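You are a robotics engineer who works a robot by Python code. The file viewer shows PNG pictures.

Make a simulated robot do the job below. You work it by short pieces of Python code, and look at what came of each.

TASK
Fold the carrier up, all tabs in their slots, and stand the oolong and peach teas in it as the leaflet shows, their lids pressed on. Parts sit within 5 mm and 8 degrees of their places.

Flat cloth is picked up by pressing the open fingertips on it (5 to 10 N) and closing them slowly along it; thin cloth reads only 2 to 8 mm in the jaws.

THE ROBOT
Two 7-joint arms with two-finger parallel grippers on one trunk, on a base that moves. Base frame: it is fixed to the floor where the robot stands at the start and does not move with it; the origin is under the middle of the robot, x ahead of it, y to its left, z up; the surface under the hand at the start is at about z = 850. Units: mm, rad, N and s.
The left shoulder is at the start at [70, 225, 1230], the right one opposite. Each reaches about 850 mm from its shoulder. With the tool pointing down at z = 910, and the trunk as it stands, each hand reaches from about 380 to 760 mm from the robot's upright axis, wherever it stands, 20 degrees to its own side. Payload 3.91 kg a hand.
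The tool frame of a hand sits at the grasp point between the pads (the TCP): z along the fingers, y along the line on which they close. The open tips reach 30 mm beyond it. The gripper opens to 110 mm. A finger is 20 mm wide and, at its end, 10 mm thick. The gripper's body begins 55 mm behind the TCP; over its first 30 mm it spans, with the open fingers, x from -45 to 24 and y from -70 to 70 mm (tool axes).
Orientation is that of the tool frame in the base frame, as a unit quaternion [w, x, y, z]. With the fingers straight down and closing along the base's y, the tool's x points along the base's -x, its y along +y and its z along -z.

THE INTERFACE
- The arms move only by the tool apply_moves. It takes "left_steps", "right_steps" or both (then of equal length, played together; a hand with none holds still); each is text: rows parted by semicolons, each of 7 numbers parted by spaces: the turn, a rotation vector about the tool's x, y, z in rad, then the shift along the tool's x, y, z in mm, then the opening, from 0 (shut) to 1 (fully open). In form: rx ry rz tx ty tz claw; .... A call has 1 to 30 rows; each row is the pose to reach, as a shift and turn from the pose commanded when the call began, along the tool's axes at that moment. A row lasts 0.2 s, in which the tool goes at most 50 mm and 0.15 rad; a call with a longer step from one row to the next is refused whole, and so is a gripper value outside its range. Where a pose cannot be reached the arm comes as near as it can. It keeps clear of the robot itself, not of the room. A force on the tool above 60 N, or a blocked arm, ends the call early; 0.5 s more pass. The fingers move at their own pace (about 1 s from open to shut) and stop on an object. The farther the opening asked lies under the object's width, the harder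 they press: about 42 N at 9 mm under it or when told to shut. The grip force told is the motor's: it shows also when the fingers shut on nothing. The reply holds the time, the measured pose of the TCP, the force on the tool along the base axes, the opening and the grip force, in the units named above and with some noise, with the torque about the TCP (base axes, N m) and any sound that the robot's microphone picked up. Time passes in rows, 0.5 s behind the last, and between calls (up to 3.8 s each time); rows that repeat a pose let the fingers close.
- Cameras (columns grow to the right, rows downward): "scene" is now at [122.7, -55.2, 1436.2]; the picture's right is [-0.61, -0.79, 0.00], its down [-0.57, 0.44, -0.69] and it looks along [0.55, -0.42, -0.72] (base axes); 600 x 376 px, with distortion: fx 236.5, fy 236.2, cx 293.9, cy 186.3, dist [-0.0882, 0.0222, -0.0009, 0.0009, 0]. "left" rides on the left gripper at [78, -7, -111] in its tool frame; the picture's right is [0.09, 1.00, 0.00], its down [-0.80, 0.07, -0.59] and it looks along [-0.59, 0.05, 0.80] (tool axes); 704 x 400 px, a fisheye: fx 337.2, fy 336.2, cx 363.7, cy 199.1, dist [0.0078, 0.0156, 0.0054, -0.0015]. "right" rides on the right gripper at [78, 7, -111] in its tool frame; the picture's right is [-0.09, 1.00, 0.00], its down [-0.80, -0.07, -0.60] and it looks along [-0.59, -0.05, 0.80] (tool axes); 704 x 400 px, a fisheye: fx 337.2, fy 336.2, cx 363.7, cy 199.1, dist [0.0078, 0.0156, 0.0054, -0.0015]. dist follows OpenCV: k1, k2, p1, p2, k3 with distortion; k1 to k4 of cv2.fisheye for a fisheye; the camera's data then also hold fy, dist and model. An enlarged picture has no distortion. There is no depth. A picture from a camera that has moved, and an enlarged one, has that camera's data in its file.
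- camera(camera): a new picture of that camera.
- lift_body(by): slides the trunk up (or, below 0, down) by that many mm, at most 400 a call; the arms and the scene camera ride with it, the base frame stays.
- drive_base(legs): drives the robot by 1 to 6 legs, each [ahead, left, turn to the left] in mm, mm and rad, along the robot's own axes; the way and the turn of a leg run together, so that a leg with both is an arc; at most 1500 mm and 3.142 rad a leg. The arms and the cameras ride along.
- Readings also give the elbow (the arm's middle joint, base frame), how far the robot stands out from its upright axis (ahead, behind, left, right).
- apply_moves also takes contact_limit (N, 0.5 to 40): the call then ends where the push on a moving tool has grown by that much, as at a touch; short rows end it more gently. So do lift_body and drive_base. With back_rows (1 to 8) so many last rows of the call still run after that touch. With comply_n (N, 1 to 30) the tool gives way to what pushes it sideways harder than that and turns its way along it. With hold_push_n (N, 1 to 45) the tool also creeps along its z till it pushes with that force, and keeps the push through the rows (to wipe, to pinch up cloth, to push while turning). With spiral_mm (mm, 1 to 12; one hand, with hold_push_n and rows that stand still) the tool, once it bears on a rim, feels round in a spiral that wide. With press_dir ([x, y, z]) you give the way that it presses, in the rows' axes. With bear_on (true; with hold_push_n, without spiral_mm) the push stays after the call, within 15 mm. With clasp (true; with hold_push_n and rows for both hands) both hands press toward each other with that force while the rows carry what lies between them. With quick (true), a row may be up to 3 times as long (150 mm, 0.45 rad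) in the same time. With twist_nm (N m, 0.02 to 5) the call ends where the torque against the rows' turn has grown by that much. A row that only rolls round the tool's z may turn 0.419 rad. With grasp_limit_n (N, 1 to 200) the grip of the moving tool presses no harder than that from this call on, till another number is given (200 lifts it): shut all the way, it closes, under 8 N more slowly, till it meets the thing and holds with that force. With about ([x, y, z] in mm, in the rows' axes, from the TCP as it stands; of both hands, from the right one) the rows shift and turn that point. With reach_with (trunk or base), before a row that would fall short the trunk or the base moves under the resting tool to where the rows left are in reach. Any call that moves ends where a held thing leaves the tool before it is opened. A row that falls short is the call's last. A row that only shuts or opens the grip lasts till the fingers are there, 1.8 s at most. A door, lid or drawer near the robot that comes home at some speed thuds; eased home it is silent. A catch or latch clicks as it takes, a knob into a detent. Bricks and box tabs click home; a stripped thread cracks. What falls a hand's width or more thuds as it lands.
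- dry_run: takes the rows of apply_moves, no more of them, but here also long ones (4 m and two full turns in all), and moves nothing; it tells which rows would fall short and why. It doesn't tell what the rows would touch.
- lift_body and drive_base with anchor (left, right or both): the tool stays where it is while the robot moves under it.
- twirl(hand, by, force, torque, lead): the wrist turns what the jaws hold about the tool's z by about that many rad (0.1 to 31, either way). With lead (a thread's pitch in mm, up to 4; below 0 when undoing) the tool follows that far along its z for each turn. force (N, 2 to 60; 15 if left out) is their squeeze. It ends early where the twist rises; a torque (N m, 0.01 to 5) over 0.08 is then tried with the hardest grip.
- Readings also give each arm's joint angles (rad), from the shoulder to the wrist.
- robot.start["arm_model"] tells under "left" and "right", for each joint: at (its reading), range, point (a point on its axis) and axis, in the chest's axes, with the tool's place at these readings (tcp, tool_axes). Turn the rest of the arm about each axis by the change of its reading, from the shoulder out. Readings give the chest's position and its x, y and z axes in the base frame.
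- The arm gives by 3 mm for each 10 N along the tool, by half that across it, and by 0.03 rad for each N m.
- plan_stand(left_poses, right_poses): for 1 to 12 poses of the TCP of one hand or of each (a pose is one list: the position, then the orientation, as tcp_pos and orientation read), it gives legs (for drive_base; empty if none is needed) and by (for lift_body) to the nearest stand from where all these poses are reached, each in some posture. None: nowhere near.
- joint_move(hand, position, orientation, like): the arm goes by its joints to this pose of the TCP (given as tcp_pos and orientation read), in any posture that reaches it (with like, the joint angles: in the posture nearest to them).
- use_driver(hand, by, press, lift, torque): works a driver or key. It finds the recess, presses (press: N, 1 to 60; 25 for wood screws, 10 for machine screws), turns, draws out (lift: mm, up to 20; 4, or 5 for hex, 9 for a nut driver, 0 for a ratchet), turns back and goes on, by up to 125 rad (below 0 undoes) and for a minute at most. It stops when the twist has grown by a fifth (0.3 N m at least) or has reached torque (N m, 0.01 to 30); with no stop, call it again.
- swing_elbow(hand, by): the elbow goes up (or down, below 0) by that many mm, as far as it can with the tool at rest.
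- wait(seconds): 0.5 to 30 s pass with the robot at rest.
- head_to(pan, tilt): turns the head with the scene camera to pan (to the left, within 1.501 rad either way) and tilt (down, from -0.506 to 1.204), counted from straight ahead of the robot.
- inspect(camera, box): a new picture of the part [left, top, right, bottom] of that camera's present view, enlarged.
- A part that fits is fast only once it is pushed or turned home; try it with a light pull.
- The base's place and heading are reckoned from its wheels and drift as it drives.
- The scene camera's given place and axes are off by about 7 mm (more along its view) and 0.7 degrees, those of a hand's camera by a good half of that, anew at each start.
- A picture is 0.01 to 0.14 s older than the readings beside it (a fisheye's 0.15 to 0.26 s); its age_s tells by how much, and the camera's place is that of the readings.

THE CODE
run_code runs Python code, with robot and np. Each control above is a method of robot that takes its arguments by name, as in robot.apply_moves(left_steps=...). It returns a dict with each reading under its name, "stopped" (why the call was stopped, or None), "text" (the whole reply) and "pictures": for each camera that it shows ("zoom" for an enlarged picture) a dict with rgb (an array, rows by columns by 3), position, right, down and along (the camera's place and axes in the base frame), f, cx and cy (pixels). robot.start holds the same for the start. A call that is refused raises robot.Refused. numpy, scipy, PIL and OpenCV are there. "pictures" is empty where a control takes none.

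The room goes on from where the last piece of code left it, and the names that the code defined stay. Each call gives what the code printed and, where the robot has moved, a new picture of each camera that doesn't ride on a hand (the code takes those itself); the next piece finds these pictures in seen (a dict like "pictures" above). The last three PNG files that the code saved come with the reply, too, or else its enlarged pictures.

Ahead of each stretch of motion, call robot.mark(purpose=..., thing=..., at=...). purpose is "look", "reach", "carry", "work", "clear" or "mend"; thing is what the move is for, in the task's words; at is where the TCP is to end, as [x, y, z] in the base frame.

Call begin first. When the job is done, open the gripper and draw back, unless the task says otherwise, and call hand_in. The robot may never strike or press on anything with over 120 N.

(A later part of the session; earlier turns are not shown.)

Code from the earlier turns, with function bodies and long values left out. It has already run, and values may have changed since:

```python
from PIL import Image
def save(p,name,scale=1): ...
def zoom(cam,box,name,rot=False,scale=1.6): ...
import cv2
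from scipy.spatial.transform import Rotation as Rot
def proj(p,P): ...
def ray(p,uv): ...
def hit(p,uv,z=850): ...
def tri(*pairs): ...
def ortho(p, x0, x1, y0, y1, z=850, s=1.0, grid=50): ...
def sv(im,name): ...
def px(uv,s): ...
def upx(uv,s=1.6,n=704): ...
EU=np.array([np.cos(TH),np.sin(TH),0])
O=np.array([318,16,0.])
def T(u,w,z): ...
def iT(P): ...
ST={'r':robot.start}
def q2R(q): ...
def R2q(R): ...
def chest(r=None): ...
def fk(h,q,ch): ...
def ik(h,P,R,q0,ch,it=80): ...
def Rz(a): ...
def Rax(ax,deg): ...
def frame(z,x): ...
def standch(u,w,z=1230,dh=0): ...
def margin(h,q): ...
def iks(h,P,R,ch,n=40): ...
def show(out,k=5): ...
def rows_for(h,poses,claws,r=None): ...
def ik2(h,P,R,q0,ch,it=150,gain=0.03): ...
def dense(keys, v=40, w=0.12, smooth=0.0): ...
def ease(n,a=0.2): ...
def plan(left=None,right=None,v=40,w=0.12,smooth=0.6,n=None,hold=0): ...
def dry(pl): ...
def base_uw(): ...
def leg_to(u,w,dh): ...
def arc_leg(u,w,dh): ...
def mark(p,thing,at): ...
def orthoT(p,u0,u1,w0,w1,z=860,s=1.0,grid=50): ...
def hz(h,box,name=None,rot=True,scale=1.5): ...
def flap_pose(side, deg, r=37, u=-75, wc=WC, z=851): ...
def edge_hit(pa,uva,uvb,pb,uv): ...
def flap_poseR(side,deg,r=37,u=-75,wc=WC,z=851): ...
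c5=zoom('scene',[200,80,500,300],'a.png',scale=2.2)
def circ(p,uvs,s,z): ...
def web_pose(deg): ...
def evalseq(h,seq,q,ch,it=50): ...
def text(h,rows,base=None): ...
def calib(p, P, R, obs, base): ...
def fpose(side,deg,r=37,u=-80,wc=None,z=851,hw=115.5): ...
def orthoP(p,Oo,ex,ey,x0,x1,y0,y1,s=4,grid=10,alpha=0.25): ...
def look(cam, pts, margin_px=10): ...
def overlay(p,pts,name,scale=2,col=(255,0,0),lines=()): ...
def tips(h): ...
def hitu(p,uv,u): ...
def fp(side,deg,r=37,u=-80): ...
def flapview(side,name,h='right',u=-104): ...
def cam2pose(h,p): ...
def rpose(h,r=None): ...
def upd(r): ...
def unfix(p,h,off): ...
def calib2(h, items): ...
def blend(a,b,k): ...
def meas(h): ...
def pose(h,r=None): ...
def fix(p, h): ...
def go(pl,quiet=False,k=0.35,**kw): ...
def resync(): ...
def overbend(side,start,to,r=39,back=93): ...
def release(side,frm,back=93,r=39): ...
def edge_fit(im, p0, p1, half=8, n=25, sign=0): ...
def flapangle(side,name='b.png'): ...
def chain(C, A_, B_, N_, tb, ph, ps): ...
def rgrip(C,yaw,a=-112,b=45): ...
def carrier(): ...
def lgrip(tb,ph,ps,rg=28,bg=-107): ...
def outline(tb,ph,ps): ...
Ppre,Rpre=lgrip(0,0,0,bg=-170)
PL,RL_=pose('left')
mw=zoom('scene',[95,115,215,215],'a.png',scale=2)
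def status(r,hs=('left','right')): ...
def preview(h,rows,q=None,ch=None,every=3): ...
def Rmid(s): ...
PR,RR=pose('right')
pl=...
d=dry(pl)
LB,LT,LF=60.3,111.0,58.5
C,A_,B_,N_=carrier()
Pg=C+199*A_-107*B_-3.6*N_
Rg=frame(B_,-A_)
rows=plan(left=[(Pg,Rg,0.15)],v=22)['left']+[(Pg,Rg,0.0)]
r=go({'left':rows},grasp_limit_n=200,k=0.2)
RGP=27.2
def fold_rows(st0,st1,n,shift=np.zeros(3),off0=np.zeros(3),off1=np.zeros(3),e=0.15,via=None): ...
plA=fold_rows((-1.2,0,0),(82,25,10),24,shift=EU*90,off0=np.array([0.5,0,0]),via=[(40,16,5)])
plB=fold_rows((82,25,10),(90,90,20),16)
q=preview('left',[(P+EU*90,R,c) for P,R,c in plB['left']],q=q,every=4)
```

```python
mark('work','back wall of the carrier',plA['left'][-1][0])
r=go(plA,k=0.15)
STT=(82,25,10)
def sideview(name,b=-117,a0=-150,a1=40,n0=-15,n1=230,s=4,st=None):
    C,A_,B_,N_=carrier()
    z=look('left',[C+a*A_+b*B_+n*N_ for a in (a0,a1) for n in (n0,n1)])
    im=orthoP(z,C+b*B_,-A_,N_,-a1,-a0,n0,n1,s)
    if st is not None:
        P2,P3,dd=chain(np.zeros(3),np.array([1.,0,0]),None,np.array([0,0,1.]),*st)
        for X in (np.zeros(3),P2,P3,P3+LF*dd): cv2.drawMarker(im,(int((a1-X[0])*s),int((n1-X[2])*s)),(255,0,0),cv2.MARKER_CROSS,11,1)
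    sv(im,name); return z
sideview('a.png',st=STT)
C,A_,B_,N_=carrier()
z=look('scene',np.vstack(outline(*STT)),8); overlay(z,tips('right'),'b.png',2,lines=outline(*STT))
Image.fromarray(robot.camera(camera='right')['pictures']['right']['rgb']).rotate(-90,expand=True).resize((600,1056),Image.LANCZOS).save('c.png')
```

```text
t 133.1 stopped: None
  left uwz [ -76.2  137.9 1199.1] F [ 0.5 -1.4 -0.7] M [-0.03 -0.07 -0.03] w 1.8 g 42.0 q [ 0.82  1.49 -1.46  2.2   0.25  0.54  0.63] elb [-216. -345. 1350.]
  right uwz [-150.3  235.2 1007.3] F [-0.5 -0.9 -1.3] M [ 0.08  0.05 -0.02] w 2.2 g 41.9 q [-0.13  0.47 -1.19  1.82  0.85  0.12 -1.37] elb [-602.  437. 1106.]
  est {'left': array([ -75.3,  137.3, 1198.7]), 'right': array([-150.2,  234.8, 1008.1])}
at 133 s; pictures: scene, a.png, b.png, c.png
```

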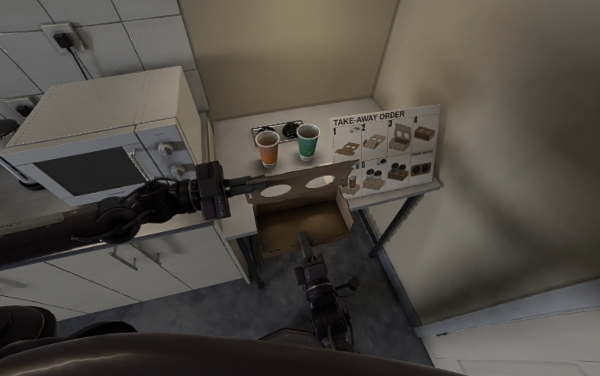

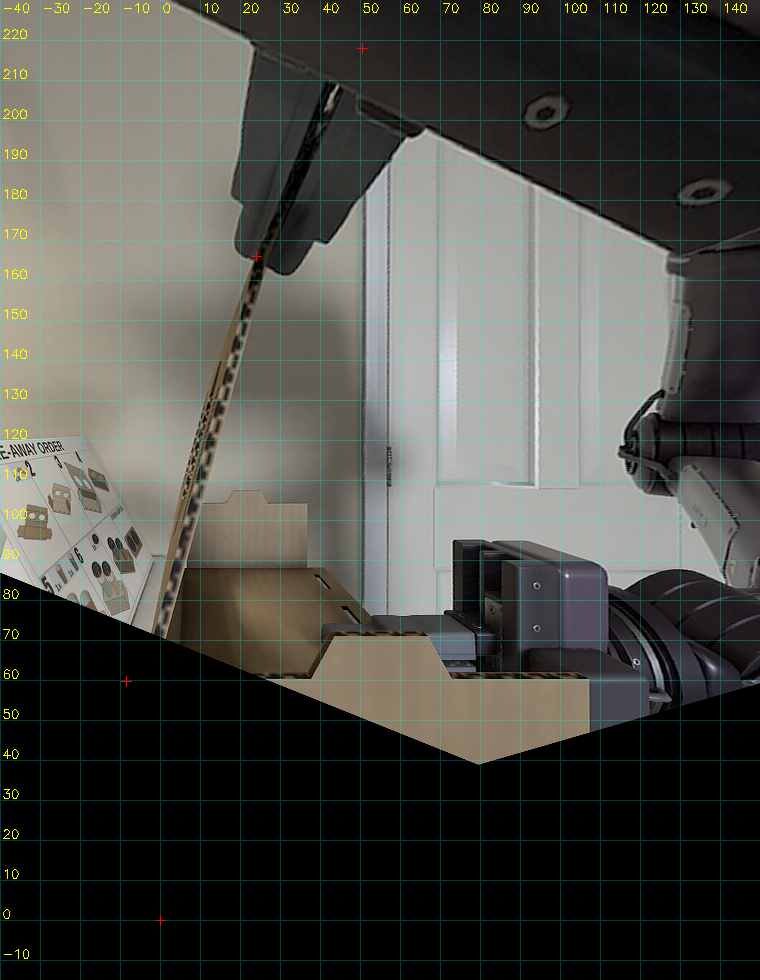

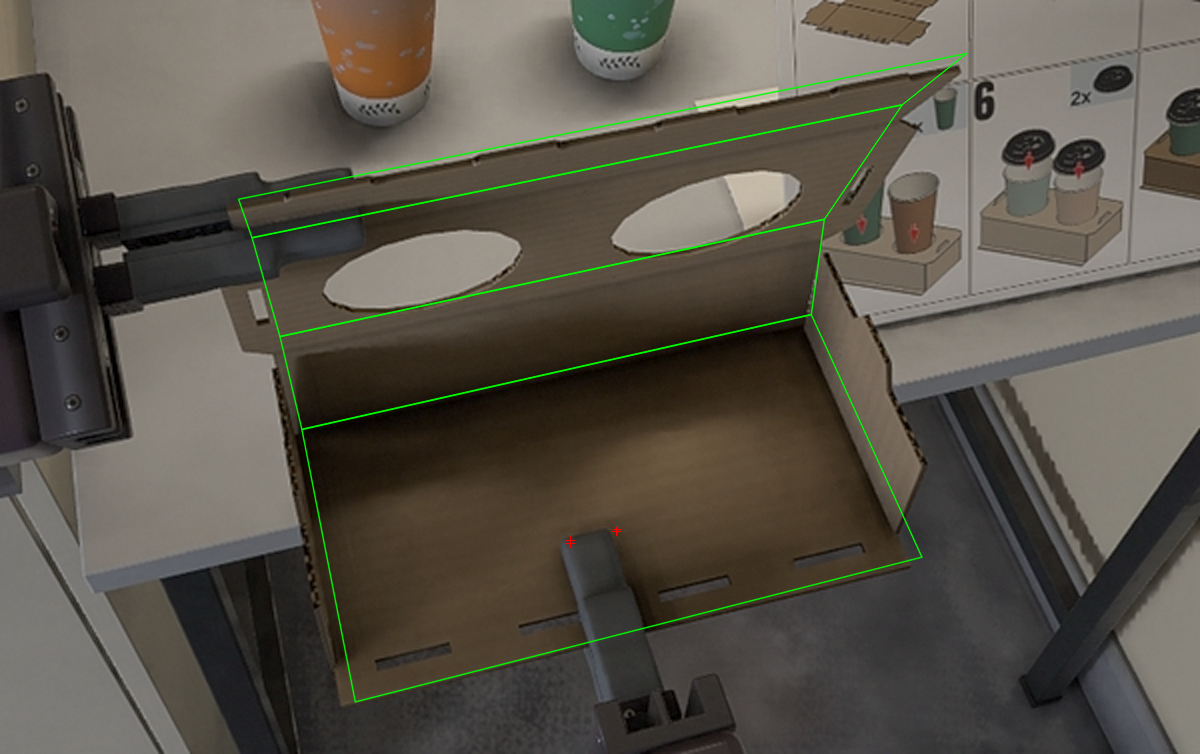

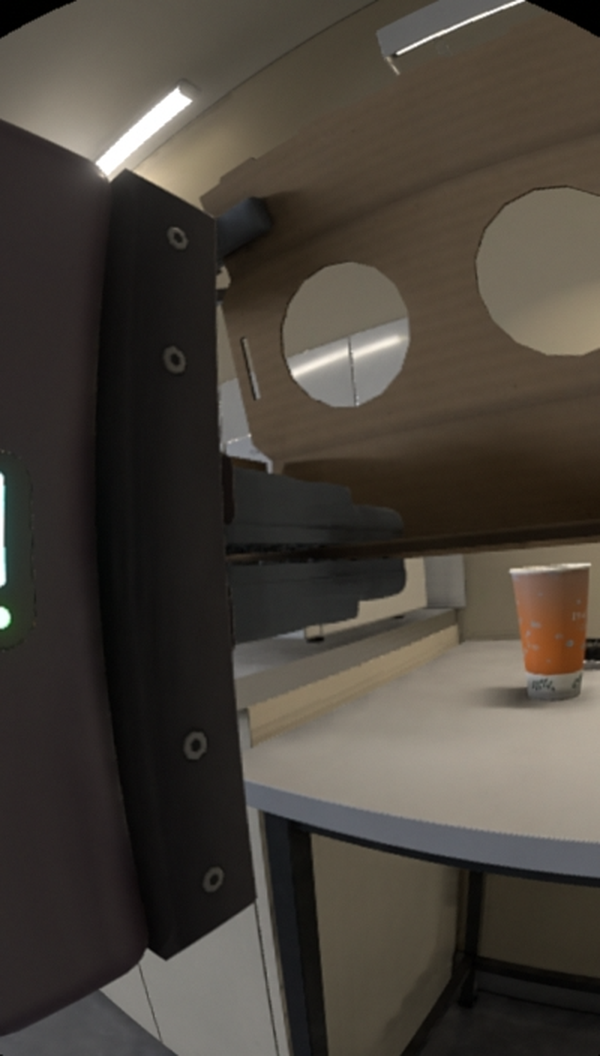

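```python
plB=fold_rows((82,25,10),(88,73,18),11,via=[(85,50,14)])
for h in plB: plB[h]+= [plB[h][-1]]*2
del plB['right']
d=dry(plB)
mark('work','top of the carrier',lgrip(90,90,18)[0])
if 'every row' in d['text']:
    r=go(plB,k=0.15); status(r,('right',)); STT=(88,73,18)
    sideview('a.png',a0=-140,a1=20,n0=20,n1=120,s=7,st=STT)
    z=look('scene',np.vstack(outline(*STT)),8); overlay(z,tips('right'),'b.png',2,lines=outline(*STT))
    Image.fromarray(robot.camera(camera='right')['pictures']['right']['rgb']).rotate(-90,expand=True).resize((600,1056),Image.LANCZOS).save('c.png')
```

```text
dry(13 rows): every row is in reach
t 135.8 stopped: None
  left uwz [-169.9  136.6 1104.2] F [-1.2 -2.8  1.2] M [ 0.06 -0.13 -0.07] w 1.8 g 42.3 q [ 0.64  1.38 -1.7   2.2   0.4   0.52 -0.8 ] elb [-210. -336. 1321.]
  * left_mean force : [-1.3  -2.05  0.41]
  * right_mean force : [ 1.14  1.81 -0.99]
  est {'left': array([-169.2,  136.7, 1105.4])}
t 135.8 stopped: None
  right uwz [-150.6  235.7 1008.8] F [ 1.2  1.8 -0.9] M [0.07 0.01 0.  ] w 2.2 g 42.1 q [-0.13  0.47 -1.19  1.82  0.85  0.12 -1.36] elb [-599.  437. 1104.]
  * left_mean force : [-1.3  -2.05  0.41]
  * right_mean force : [ 1.14  1.81 -0.99]
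at 136 s; pictures: scene, a.png, b.png, c.png
```

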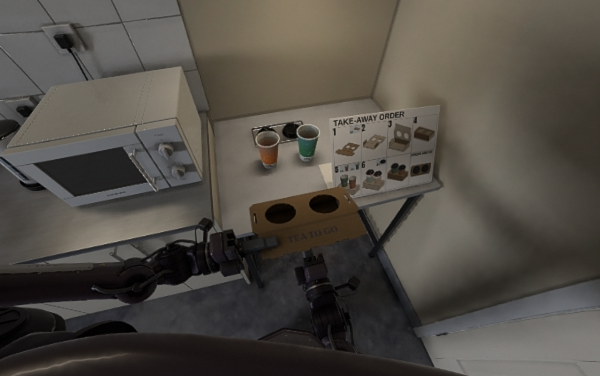

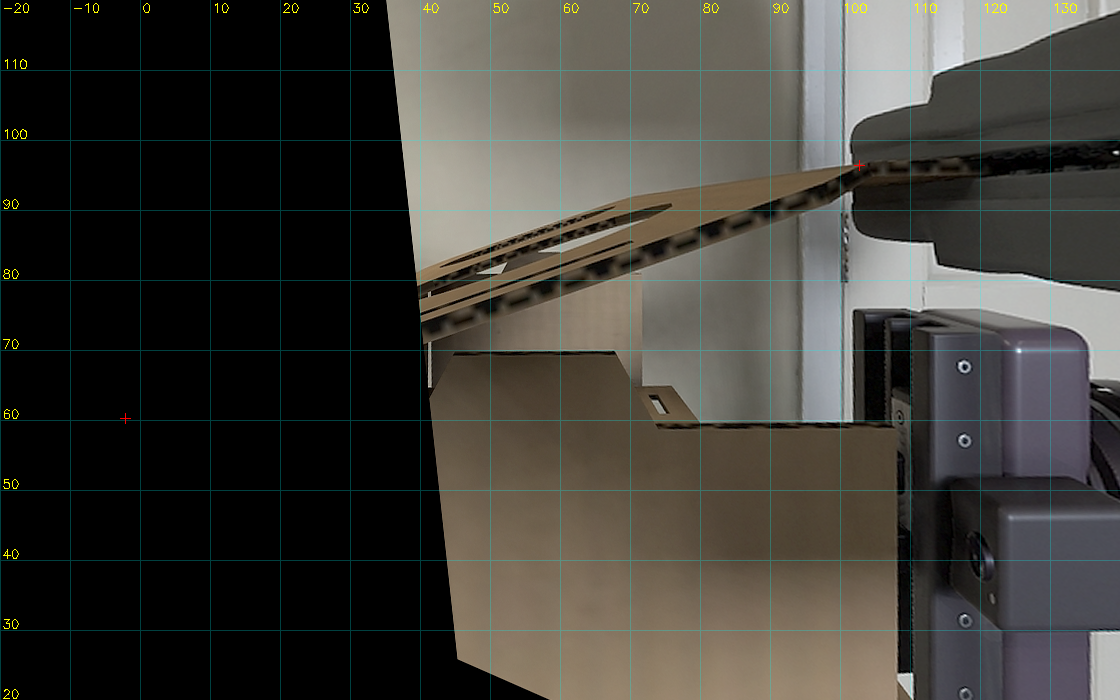

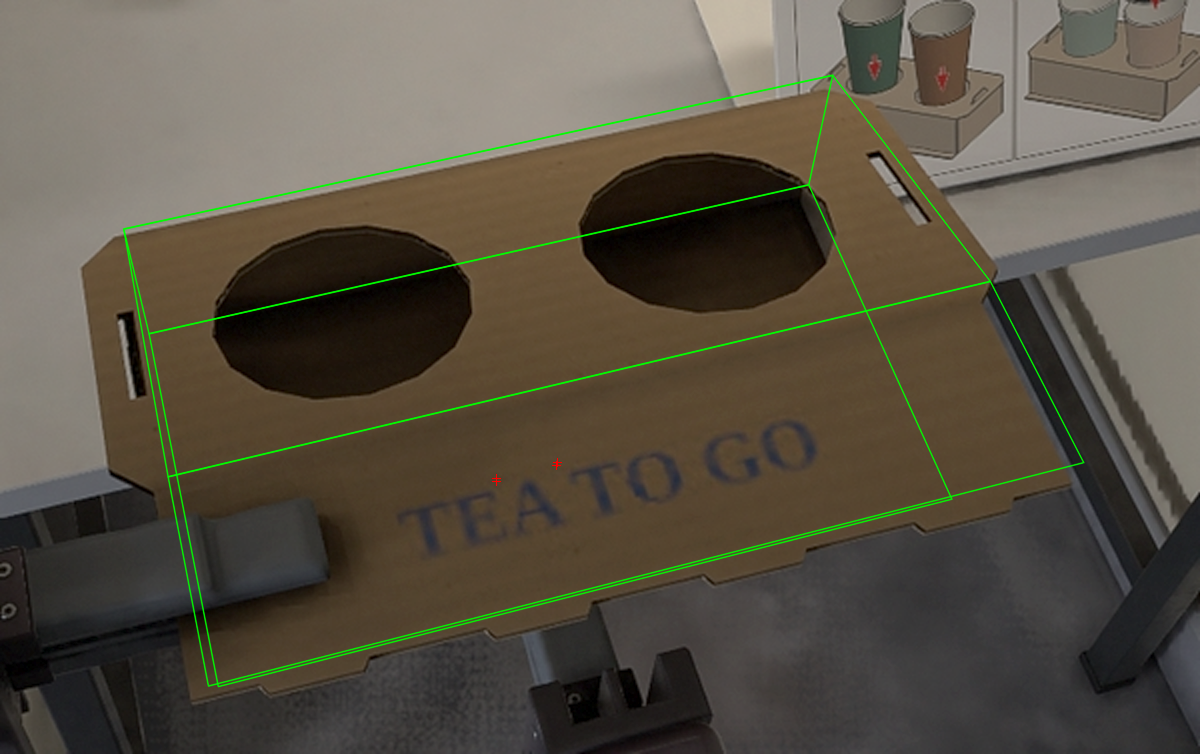

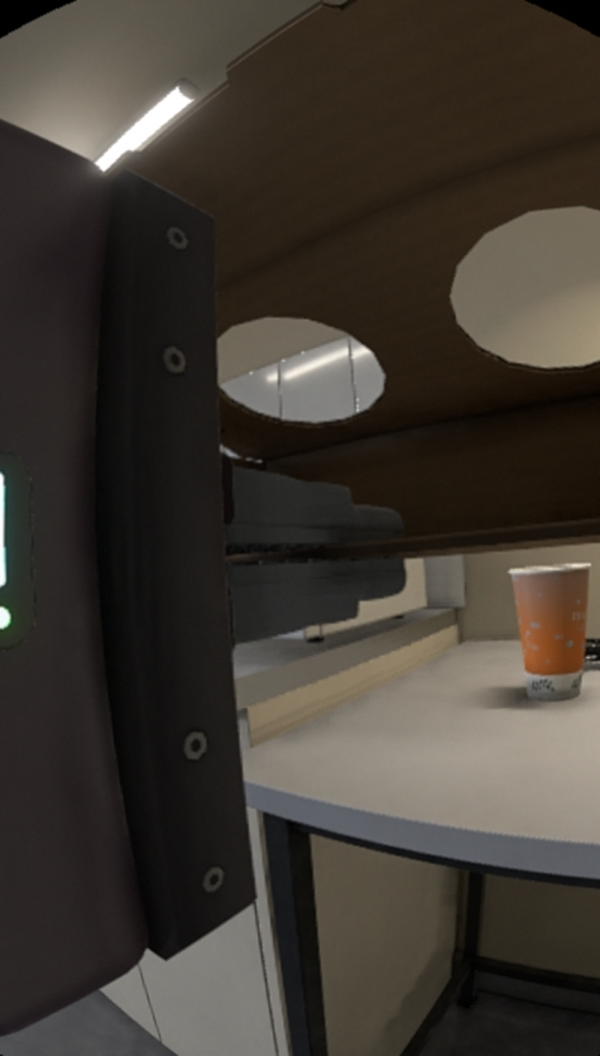

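```python
C,A_,B_,N_=carrier()
def cp(a,b,n): return C+a*A_+b*B_+n*N_
z=look('scene',[cp(-30,-130,70),cp(-80,-105,85)],4); overlay(z,[],'a.png',1.6)
def widez(h,box):
    return fix(robot.inspect(camera=h,box=box)['pictures']['zoom'],h)
z=widez('right',[330,0,600,10]); im=orthoP(z,cp(-108,0,0),B_,N_,40,150,-10,100,9); sv(im,'b.png')
z=widez('left',[200,0,420,10]); im=orthoP(z,cp(0,-117,0),-A_,N_,-20,130,10,110,7); sv(im,'c.png')
```

```text
at 136 s; pictures: a.png, b.png, c.png
```

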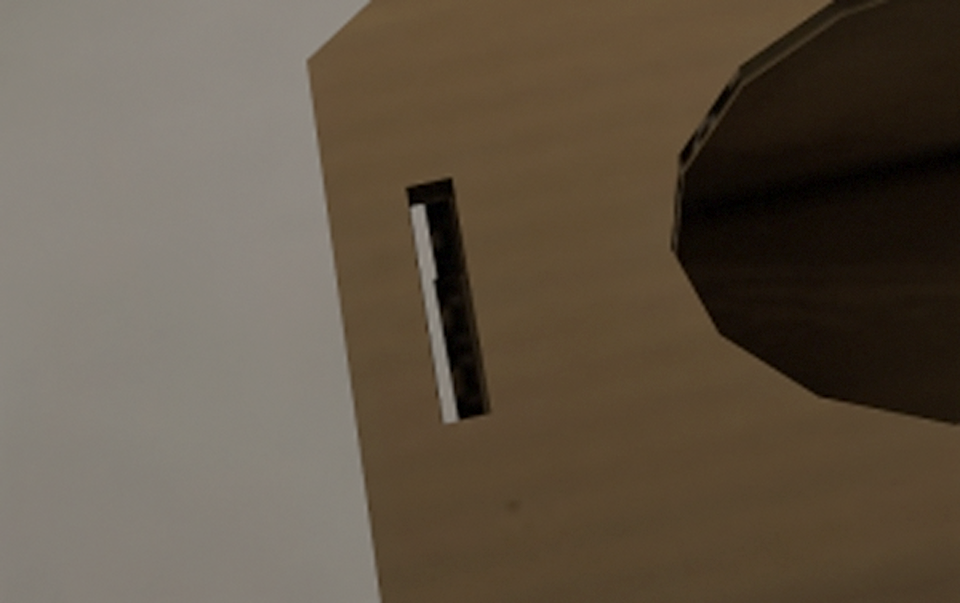

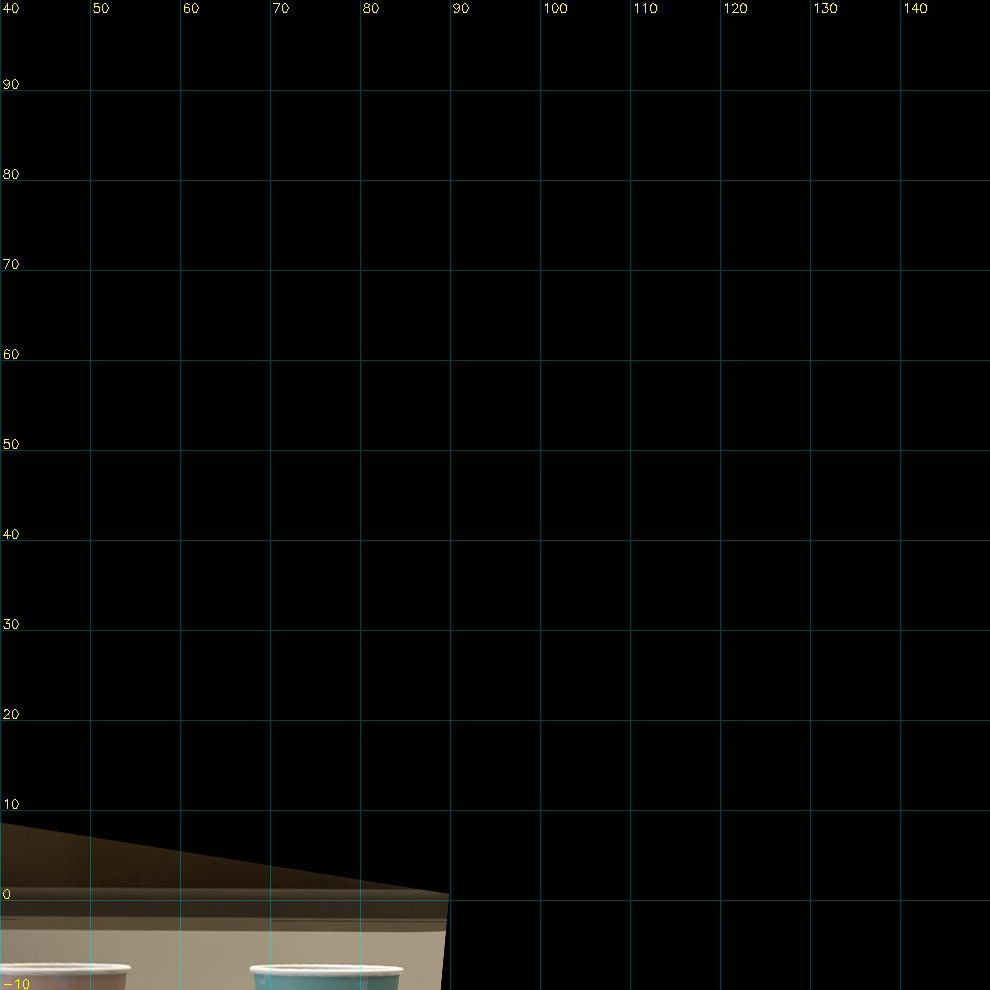

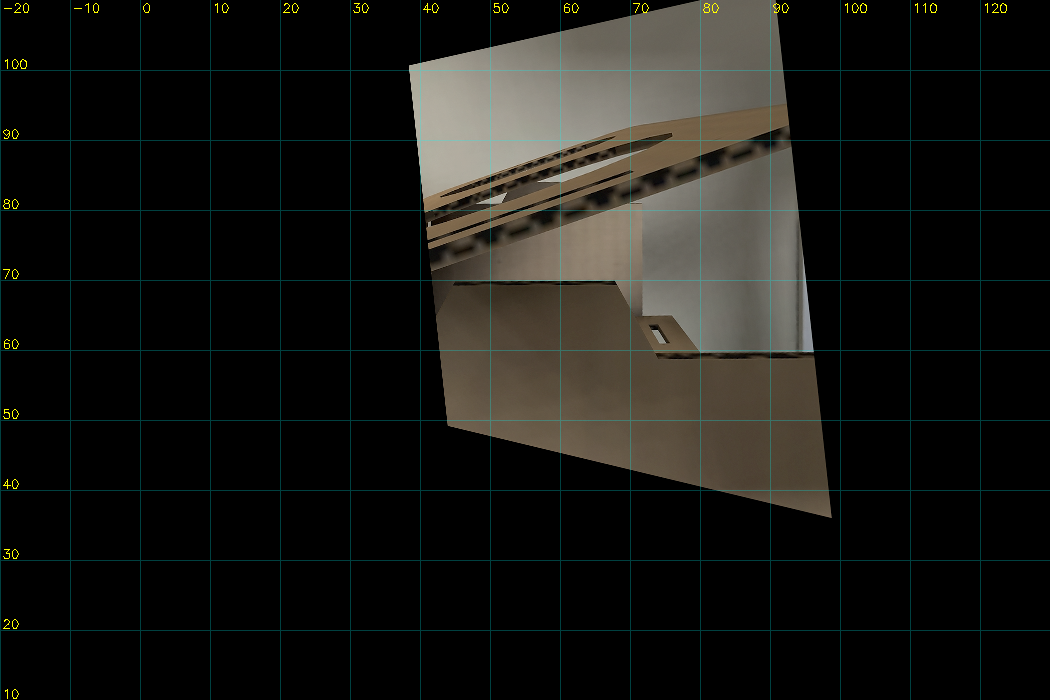

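```python
plC=fold_rows((88,73,18),(90,90,18),12,via=[(89.5,80,18)],off1=np.array([0,0,0.0])); del plC['right']
plC['left']+=[plC['left'][-1]]*2
r=go(plC,k=0.15,contact_limit=5); status(r,('right',)); print(r['text'].split('head pan')[1])
STT=(90,90,18)
sideview('a.png',a0=-140,a1=20,n0=20,n1=120,s=7,st=STT)
z=look('scene',np.vstack(outline(*STT)),8); overlay(z,[],'b.png',2);
```

```text
t 138.5 stopped: stopped in row 11 (left hand): the force on the tool changed by as much as was asked; the commanded pose now lies on the row's line, as far along as the tool got
  left uwz [-177.2  136.8 1072.2] F [-0.4 -1.1  0.6] M [-0.02 -0.18 -0.04] w 1.8 g 42.7 q [ 0.59  1.3  -1.74  2.11  0.46  0.55 -1.08] elb [-205. -325. 1295.]
  * stopped in row 11 (left hand) : the force on the tool changed by as much as was asked; the commanded pose now lies on the row's line, as far along as the tool got
  est {'left': array([-177. ,  136.3, 1072.2])}
t 138.5 stopped: stopped in row 11 (left hand): the force on the tool changed by as much as was asked; the commanded pose now lies on the row's line, as far along as the tool got
  right uwz [-149.4  236.7 1009. ] F [ 0.9  0.7 -1.7] M [0.03 0.13 0.04] w 2.2 g 41.9 q [-0.13  0.47 -1.19  1.81  0.85  0.13 -1.36] elb [-600.  438. 1106.]
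  * stopped in row 11 (left hand) : the force on the tool changed by as much as was asked; the commanded pose now lies on the row's line, as far along as the tool got
, tilt: [0.119, 0.92]
stopped in row 11 (left hand): the force on the tool changed by as much as was asked; the commanded pose now lies on the row's line, as far along as the tool got
at 138 s; pictures: scene, a.png, b.png
```

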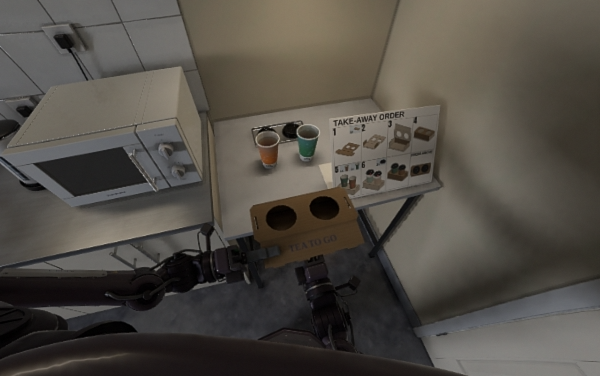

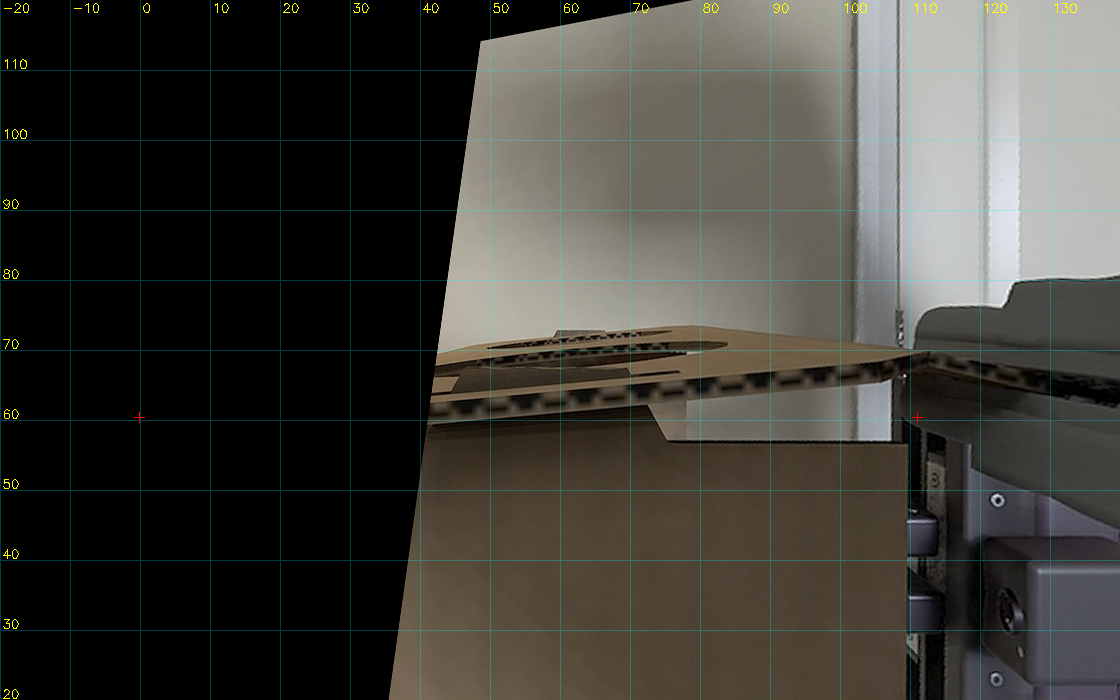

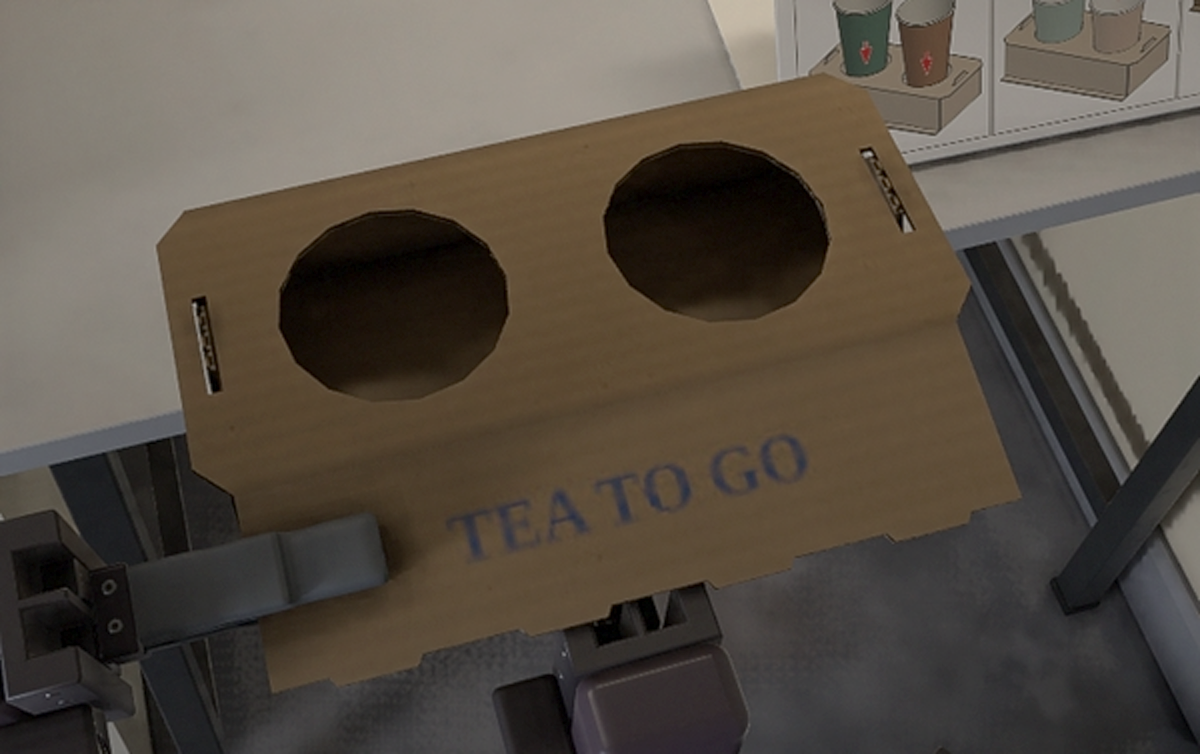

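```python
PL,RL_=pose('left'); C,A_,B_,N_=carrier()
Rr=Rax(B_,4.0); P3=cp(-112.5,0,68.6)
print(iT(O+Rr@(-A_))) 
def lmove(da,dn,rot,n,P3):
    PL,RL_=pose('left'); rows=[]
    for f in np.arange(1,n+1)/n:
        Rr=Rax(B_,rot*f); rows.append((P3+Rr@(PL-P3)+(da*A_+dn*N_)*f,Rr@RL_,0.0))
    return rows
rows=lmove(-0.2,-10.5,4.0,7,P3); rows+=[rows[-1]]*2
r=go({'left':rows},k=0.1,contact_limit=14); status(r,('right',)); print(r['text'].split('head pan')[1])
sideview('a.png',a0=-140,a1=-20,n0=20,n1=100,s=9)
z=look('scene',np.vstack(outline(*STT)),8); overlay(z,[],'b.png',2);
```

```text
[-1.   -0.   -0.07]
t 140.4 stopped: None
  left uwz [-177.2  137.1 1065.6] F [-2. -5. 11.] M [-0.43 -0.63  0.15] w 2.0 g 42.0 q [ 0.57  1.27 -1.74  2.07  0.48  0.59 -1.14] elb [-203. -322. 1289.]
  * left_mean force : [-1.9  -4.12 12.48]
  * right_mean force : [  2.4    4.45 -13.54]
  est {'left': array([-176.7,  136.3, 1060.4])}
t 140.4 stopped: None
  right uwz [-150.9  238.4 1003.6] F [  1.3   4.4 -13.2] M [-0.65  0.84 -0.2 ] w 2.2 g 42.0 q [-0.13  0.47 -1.19  1.78  0.86  0.16 -1.37] elb [-598.  431. 1106.]
  * left_mean force : [-1.9  -4.12 12.48]
  * right_mean force : [  2.4    4.45 -13.54]
, tilt: [0.119, 0.92]
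at 140 s; pictures: scene, a.png, b.png
```

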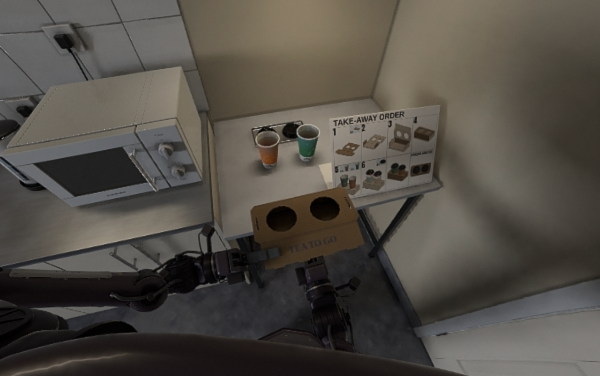

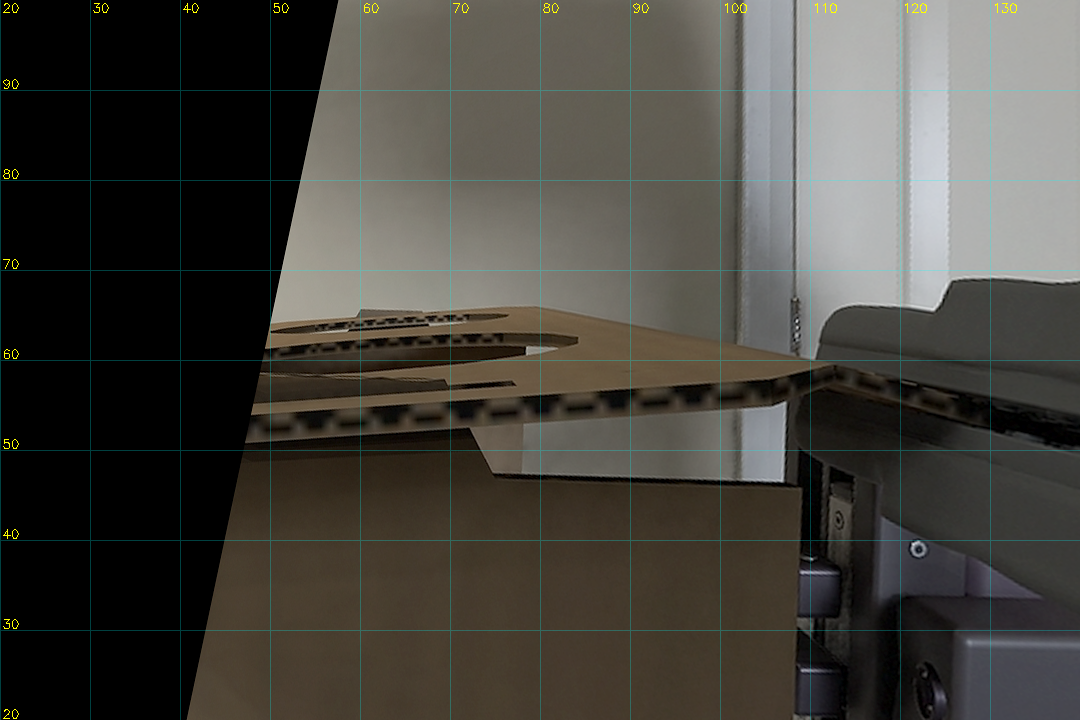

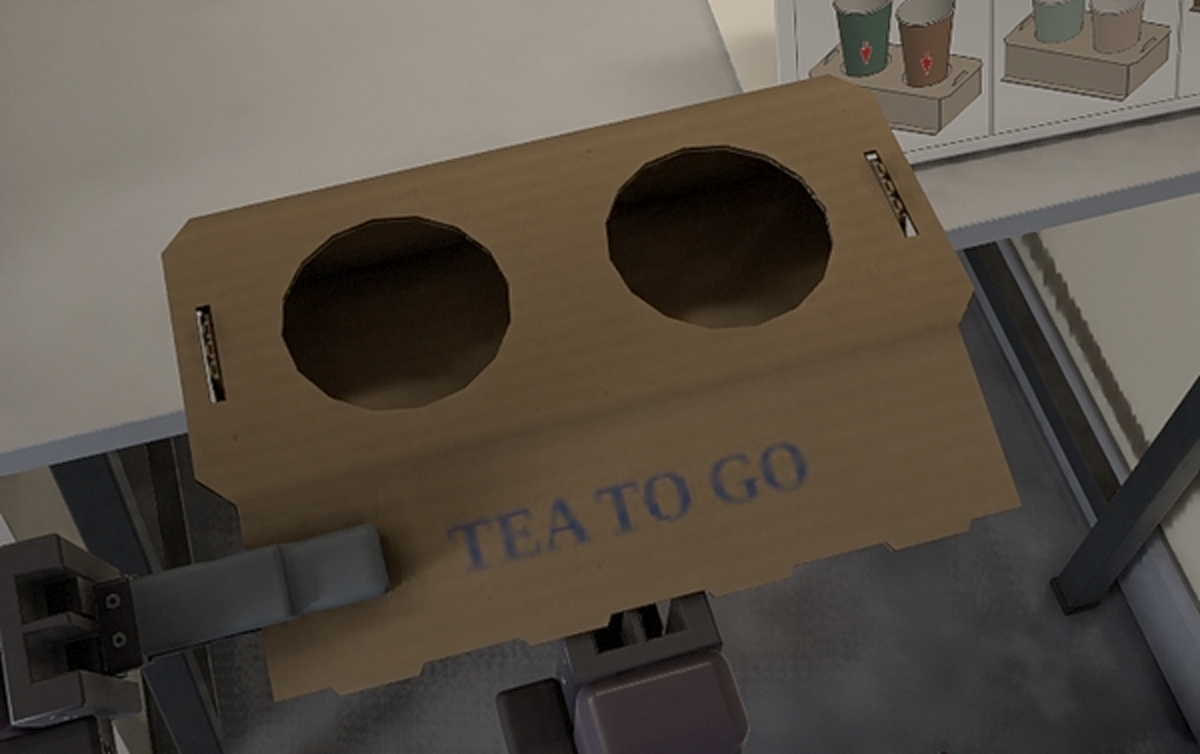

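```python
mark('mend','top of the carrier',lgrip(88,73,57)[0])
plD=fold_rows((90,90,18),(88,73,57),14,via=[(89.5,82,14),(88,73,22)],off0=np.array([-1.5,0,-1.5])); del plD['right']
plD['left']+=[plD['left'][-1]]*2
print(np.array([iT(p) for p,_,_ in plD['left']]).round(1), iT(pose('left')[0]))
d=dry(plD)
if 'every row' in d['text']:
    r=go(plD,k=0.3); status(r,('right',))
    STT=(88,73,57)
    sideview('a.png',a0=-140,a1=-20,n0=20,n1=110,s=9,st=STT)
    z=look('scene',np.vstack(outline(*STT)),8); overlay(z,[],'b.png',2);
```

```text
[[-177.6  136.8 1062.6]
 [-177.5  136.8 1070.7]
 [-176.8  136.8 1080.2]
 [-175.3  136.8 1086.9]
 [-173.4  136.8 1093.1]
 [-171.3  136.8 1099.1]
 [-169.7  136.8 1102. ]
 [-169.2  136.8 1099.6]
 [-168.6  136.8 1097.2]
 [-167.7  136.9 1095. ]
 [-166.5  136.9 1092.8]
 [-165.2  136.9 1090.7]
 [-163.9  136.9 1089. ]
 [-163.3  136.9 1088.3]
 [-163.3  136.9 1088.3]
 [-163.3  136.9 1088.3]] [-176.74  136.31 1060.44]
dry(16 rows): every row is in reach
t 143.7 stopped: None
  left uwz [-163.   138.5 1086.6] F [ 0.2 -0.4 -0.8] M [-0.06 -0.19  0.01] w 2.0 g 42.0 q [ 0.61  1.34 -1.69  2.14  0.42  0.53 -1.48] elb [-208. -331. 1309.]
  * left_mean force : [ 0.    0.37 -0.91]
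  * right_mean force : [ 0.19 -0.21  0.78]
  est {'left': array([-163.2,  137.2, 1087.9])}
t 143.7 stopped: None
  right uwz [-151.2  236.1 1007.2] F [ 0.3 -0.5  0.4] M [0.18 0.19 0.02] w 2.4 g 42.1 q [-0.13  0.48 -1.19  1.81  0.85  0.13 -1.35] elb [-601.  434. 1110.]
  * left_mean force : [ 0.    0.37 -0.91]
  * right_mean force : [ 0.19 -0.21  0.78]
at 144 s; pictures: scene, a.png, b.png
```

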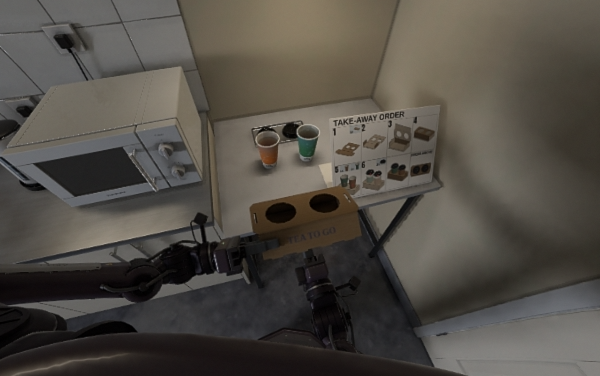

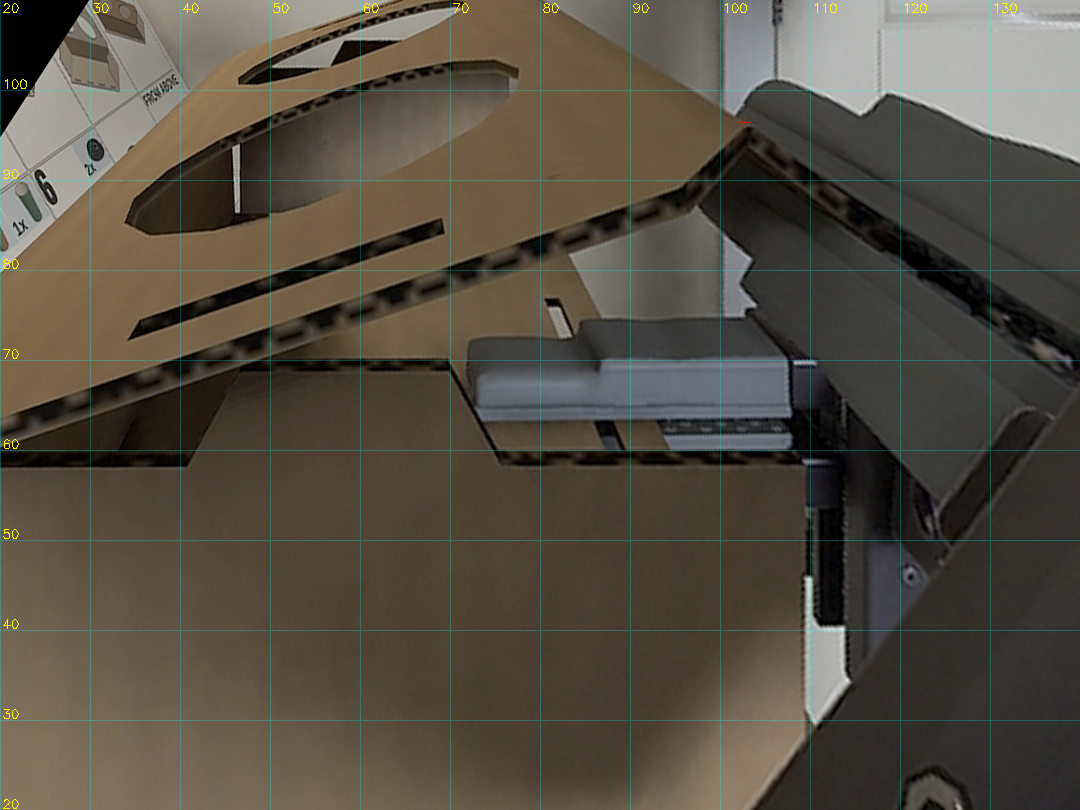

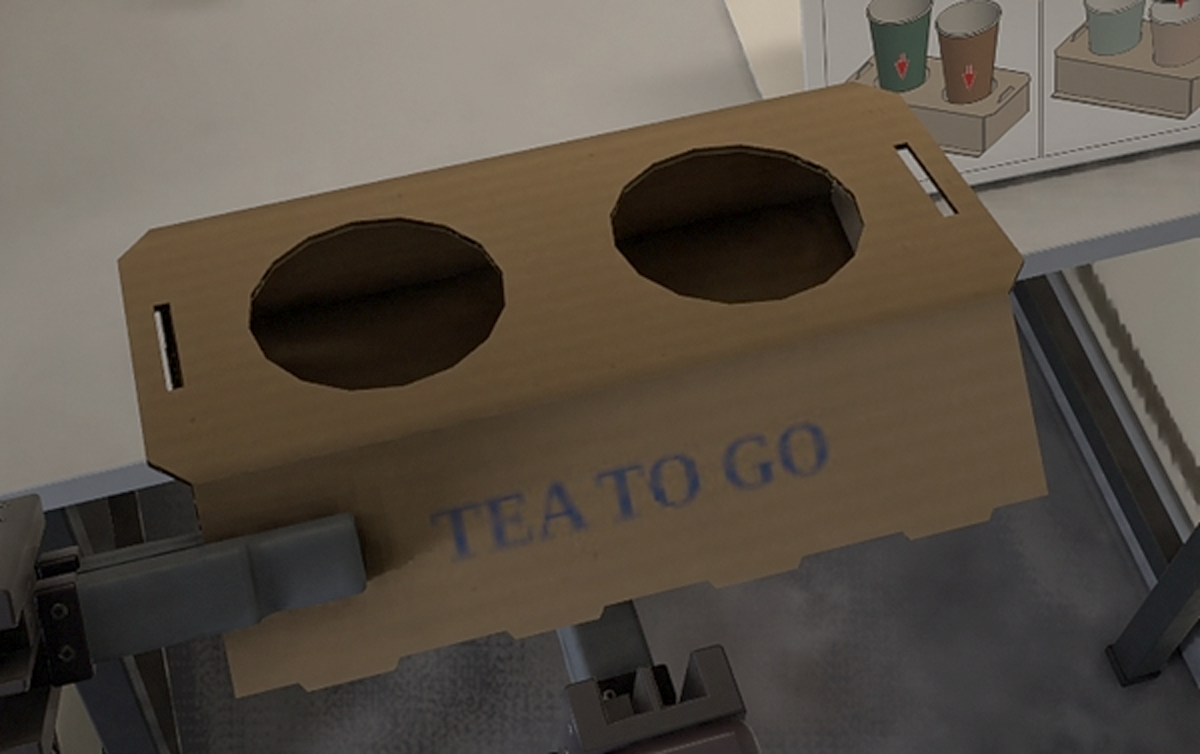

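```python
mark('work','top of the carrier',lgrip(90,90,38)[0])
PL,RL_=pose('left'); C,A_,B_,N_=carrier()
way=np.array([(103.3,94.8),(106.5,87),(109.3,78),(111.2,70),(112.2,64),(112.6,59.2)])
s=np.r_[0,np.cumsum(np.linalg.norm(np.diff(way,axis=0),axis=1))]
rows=[]
for f in (0.12,0.27,0.42,0.55,0.66,0.75,0.82,0.88,0.93,0.97,1,1,1):
    a,n=np.interp(f*s[-1],s,way[:,0]),np.interp(f*s[-1],s,way[:,1]); rows.append((PL-(a-103.3)*A_+(n-94.8)*N_,RL_,0.0))
r=go({'left':rows},k=0.1,contact_limit=10); status(r,('right',)); print(r['text'].split('head pan')[1])
sideview('a.png',a0=-140,a1=-10,n0=20,n1=100,s=9)
z=look('scene',np.vstack(outline(90,90,38)),8); overlay(z,[],'b.png',2);
```

```text
t 146.6 stopped: None
  left uwz [-173.   137.2 1053. ] F [-0.6 -0.4  0.7] M [-0.15 -0.03 -0.02] w 2.0 g 42.0 q [ 0.56  1.25 -1.71  2.05  0.46  0.57 -1.52] elb [-202. -320. 1281.]
  * left_mean force : [-1.03 -0.5   0.09]
  * right_mean force : [ 0.16  0.29 -1.05]
  est {'left': array([-172.6,  137.1, 1052.3])}
t 146.6 stopped: None
  right uwz [-150.8  236.2 1006.9] F [ 0.6  0.2 -1.2] M [ 0.13 -0.05 -0.02] w 2.4 g 42.1 q [-0.13  0.48 -1.18  1.81  0.85  0.12 -1.36] elb [-599.  436. 1109.]
  * left_mean force : [-1.03 -0.5   0.09]
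  * right_mean force : [ 0.16  0.29 -1.05]
, tilt: [0.119, 0.92]
at 147 s; pictures: scene, a.png, b.png
```

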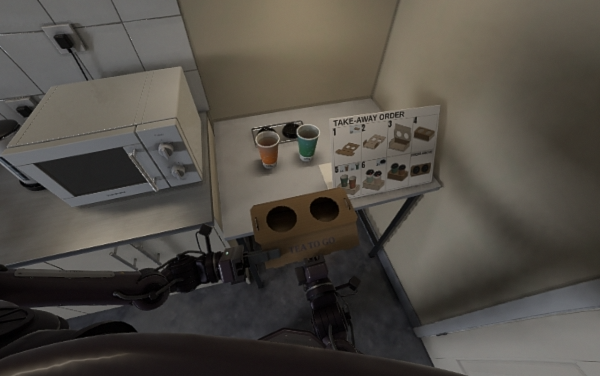

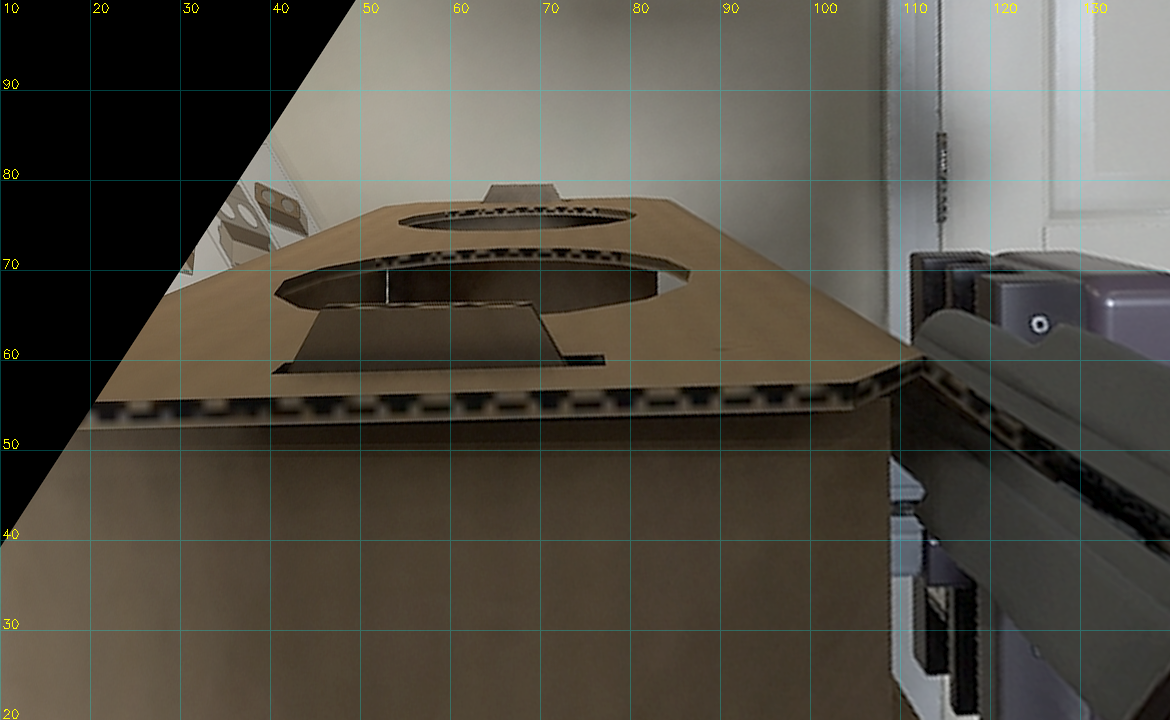

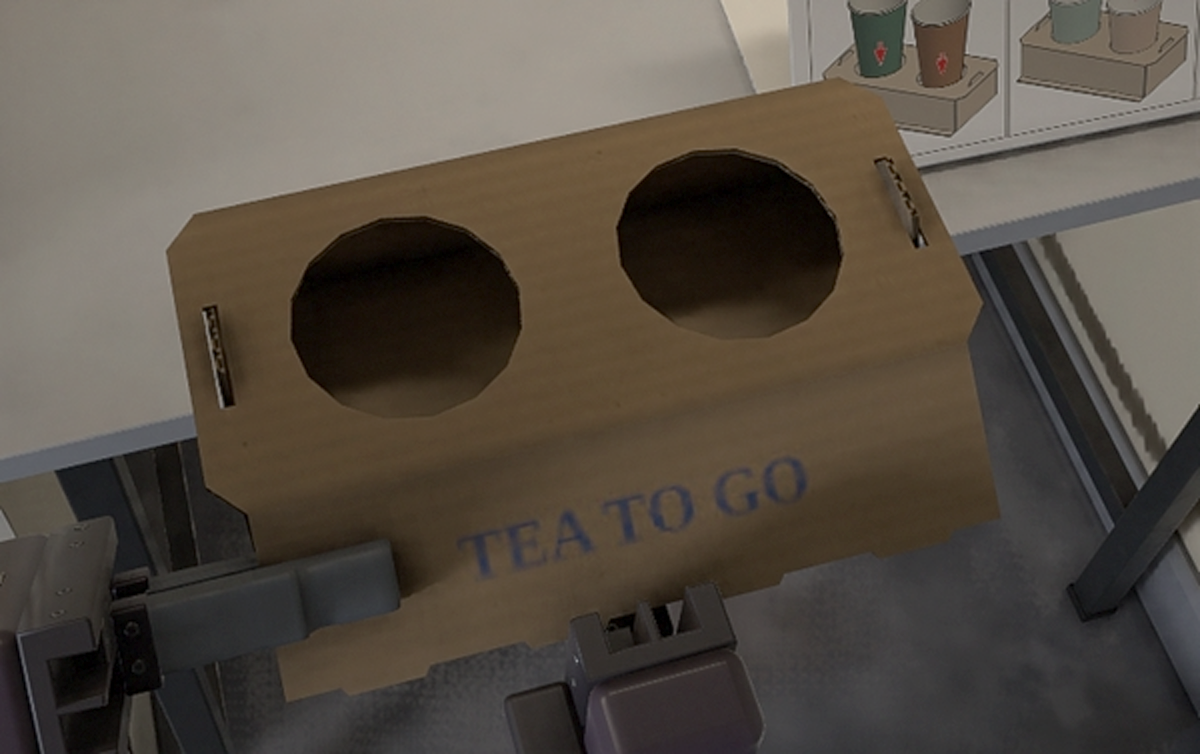

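```python
PL,RL_=pose('left')
rows=[(PL+0.8*f*A_-5*f*N_,RL_,0.0) for f in (0.25,0.5,0.75,1,1,1)]
r=go({'left':rows},k=0.0,contact_limit=10); status(r,('right',)); print(r['text'].split('head pan')[1])
sideview('a.png',a0=-140,a1=-10,n0=20,n1=100,s=9);
```

```text
t 147.9 stopped: None
  left uwz [-173.   136.7 1048.6] F [-0.2 -1.   4.7] M [-0.3  -0.01  0.02] w 2.0 g 41.9 q [ 0.55  1.24 -1.71  2.03  0.47  0.58 -1.52] elb [-205. -319. 1279.]
  * left_mean force : [-0.62 -2.65  4.3 ]
  * right_mean force : [ 0.68  1.81 -4.17]
  est {'left': array([-171.8,  137.1, 1047.3])}
t 147.9 stopped: None
  right uwz [-151.7  236.5 1006.8] F [ 0.5  2.3 -4.9] M [-0.05  0.02 -0.02] w 2.4 g 41.6 q [-0.13  0.48 -1.19  1.81  0.85  0.13 -1.36] elb [-599.  439. 1108.]
  * left_mean force : [-0.62 -2.65  4.3 ]
  * right_mean force : [ 0.68  1.81 -4.17]
, tilt: [0.119, 0.92]
at 148 s; pictures: scene, a.png
```

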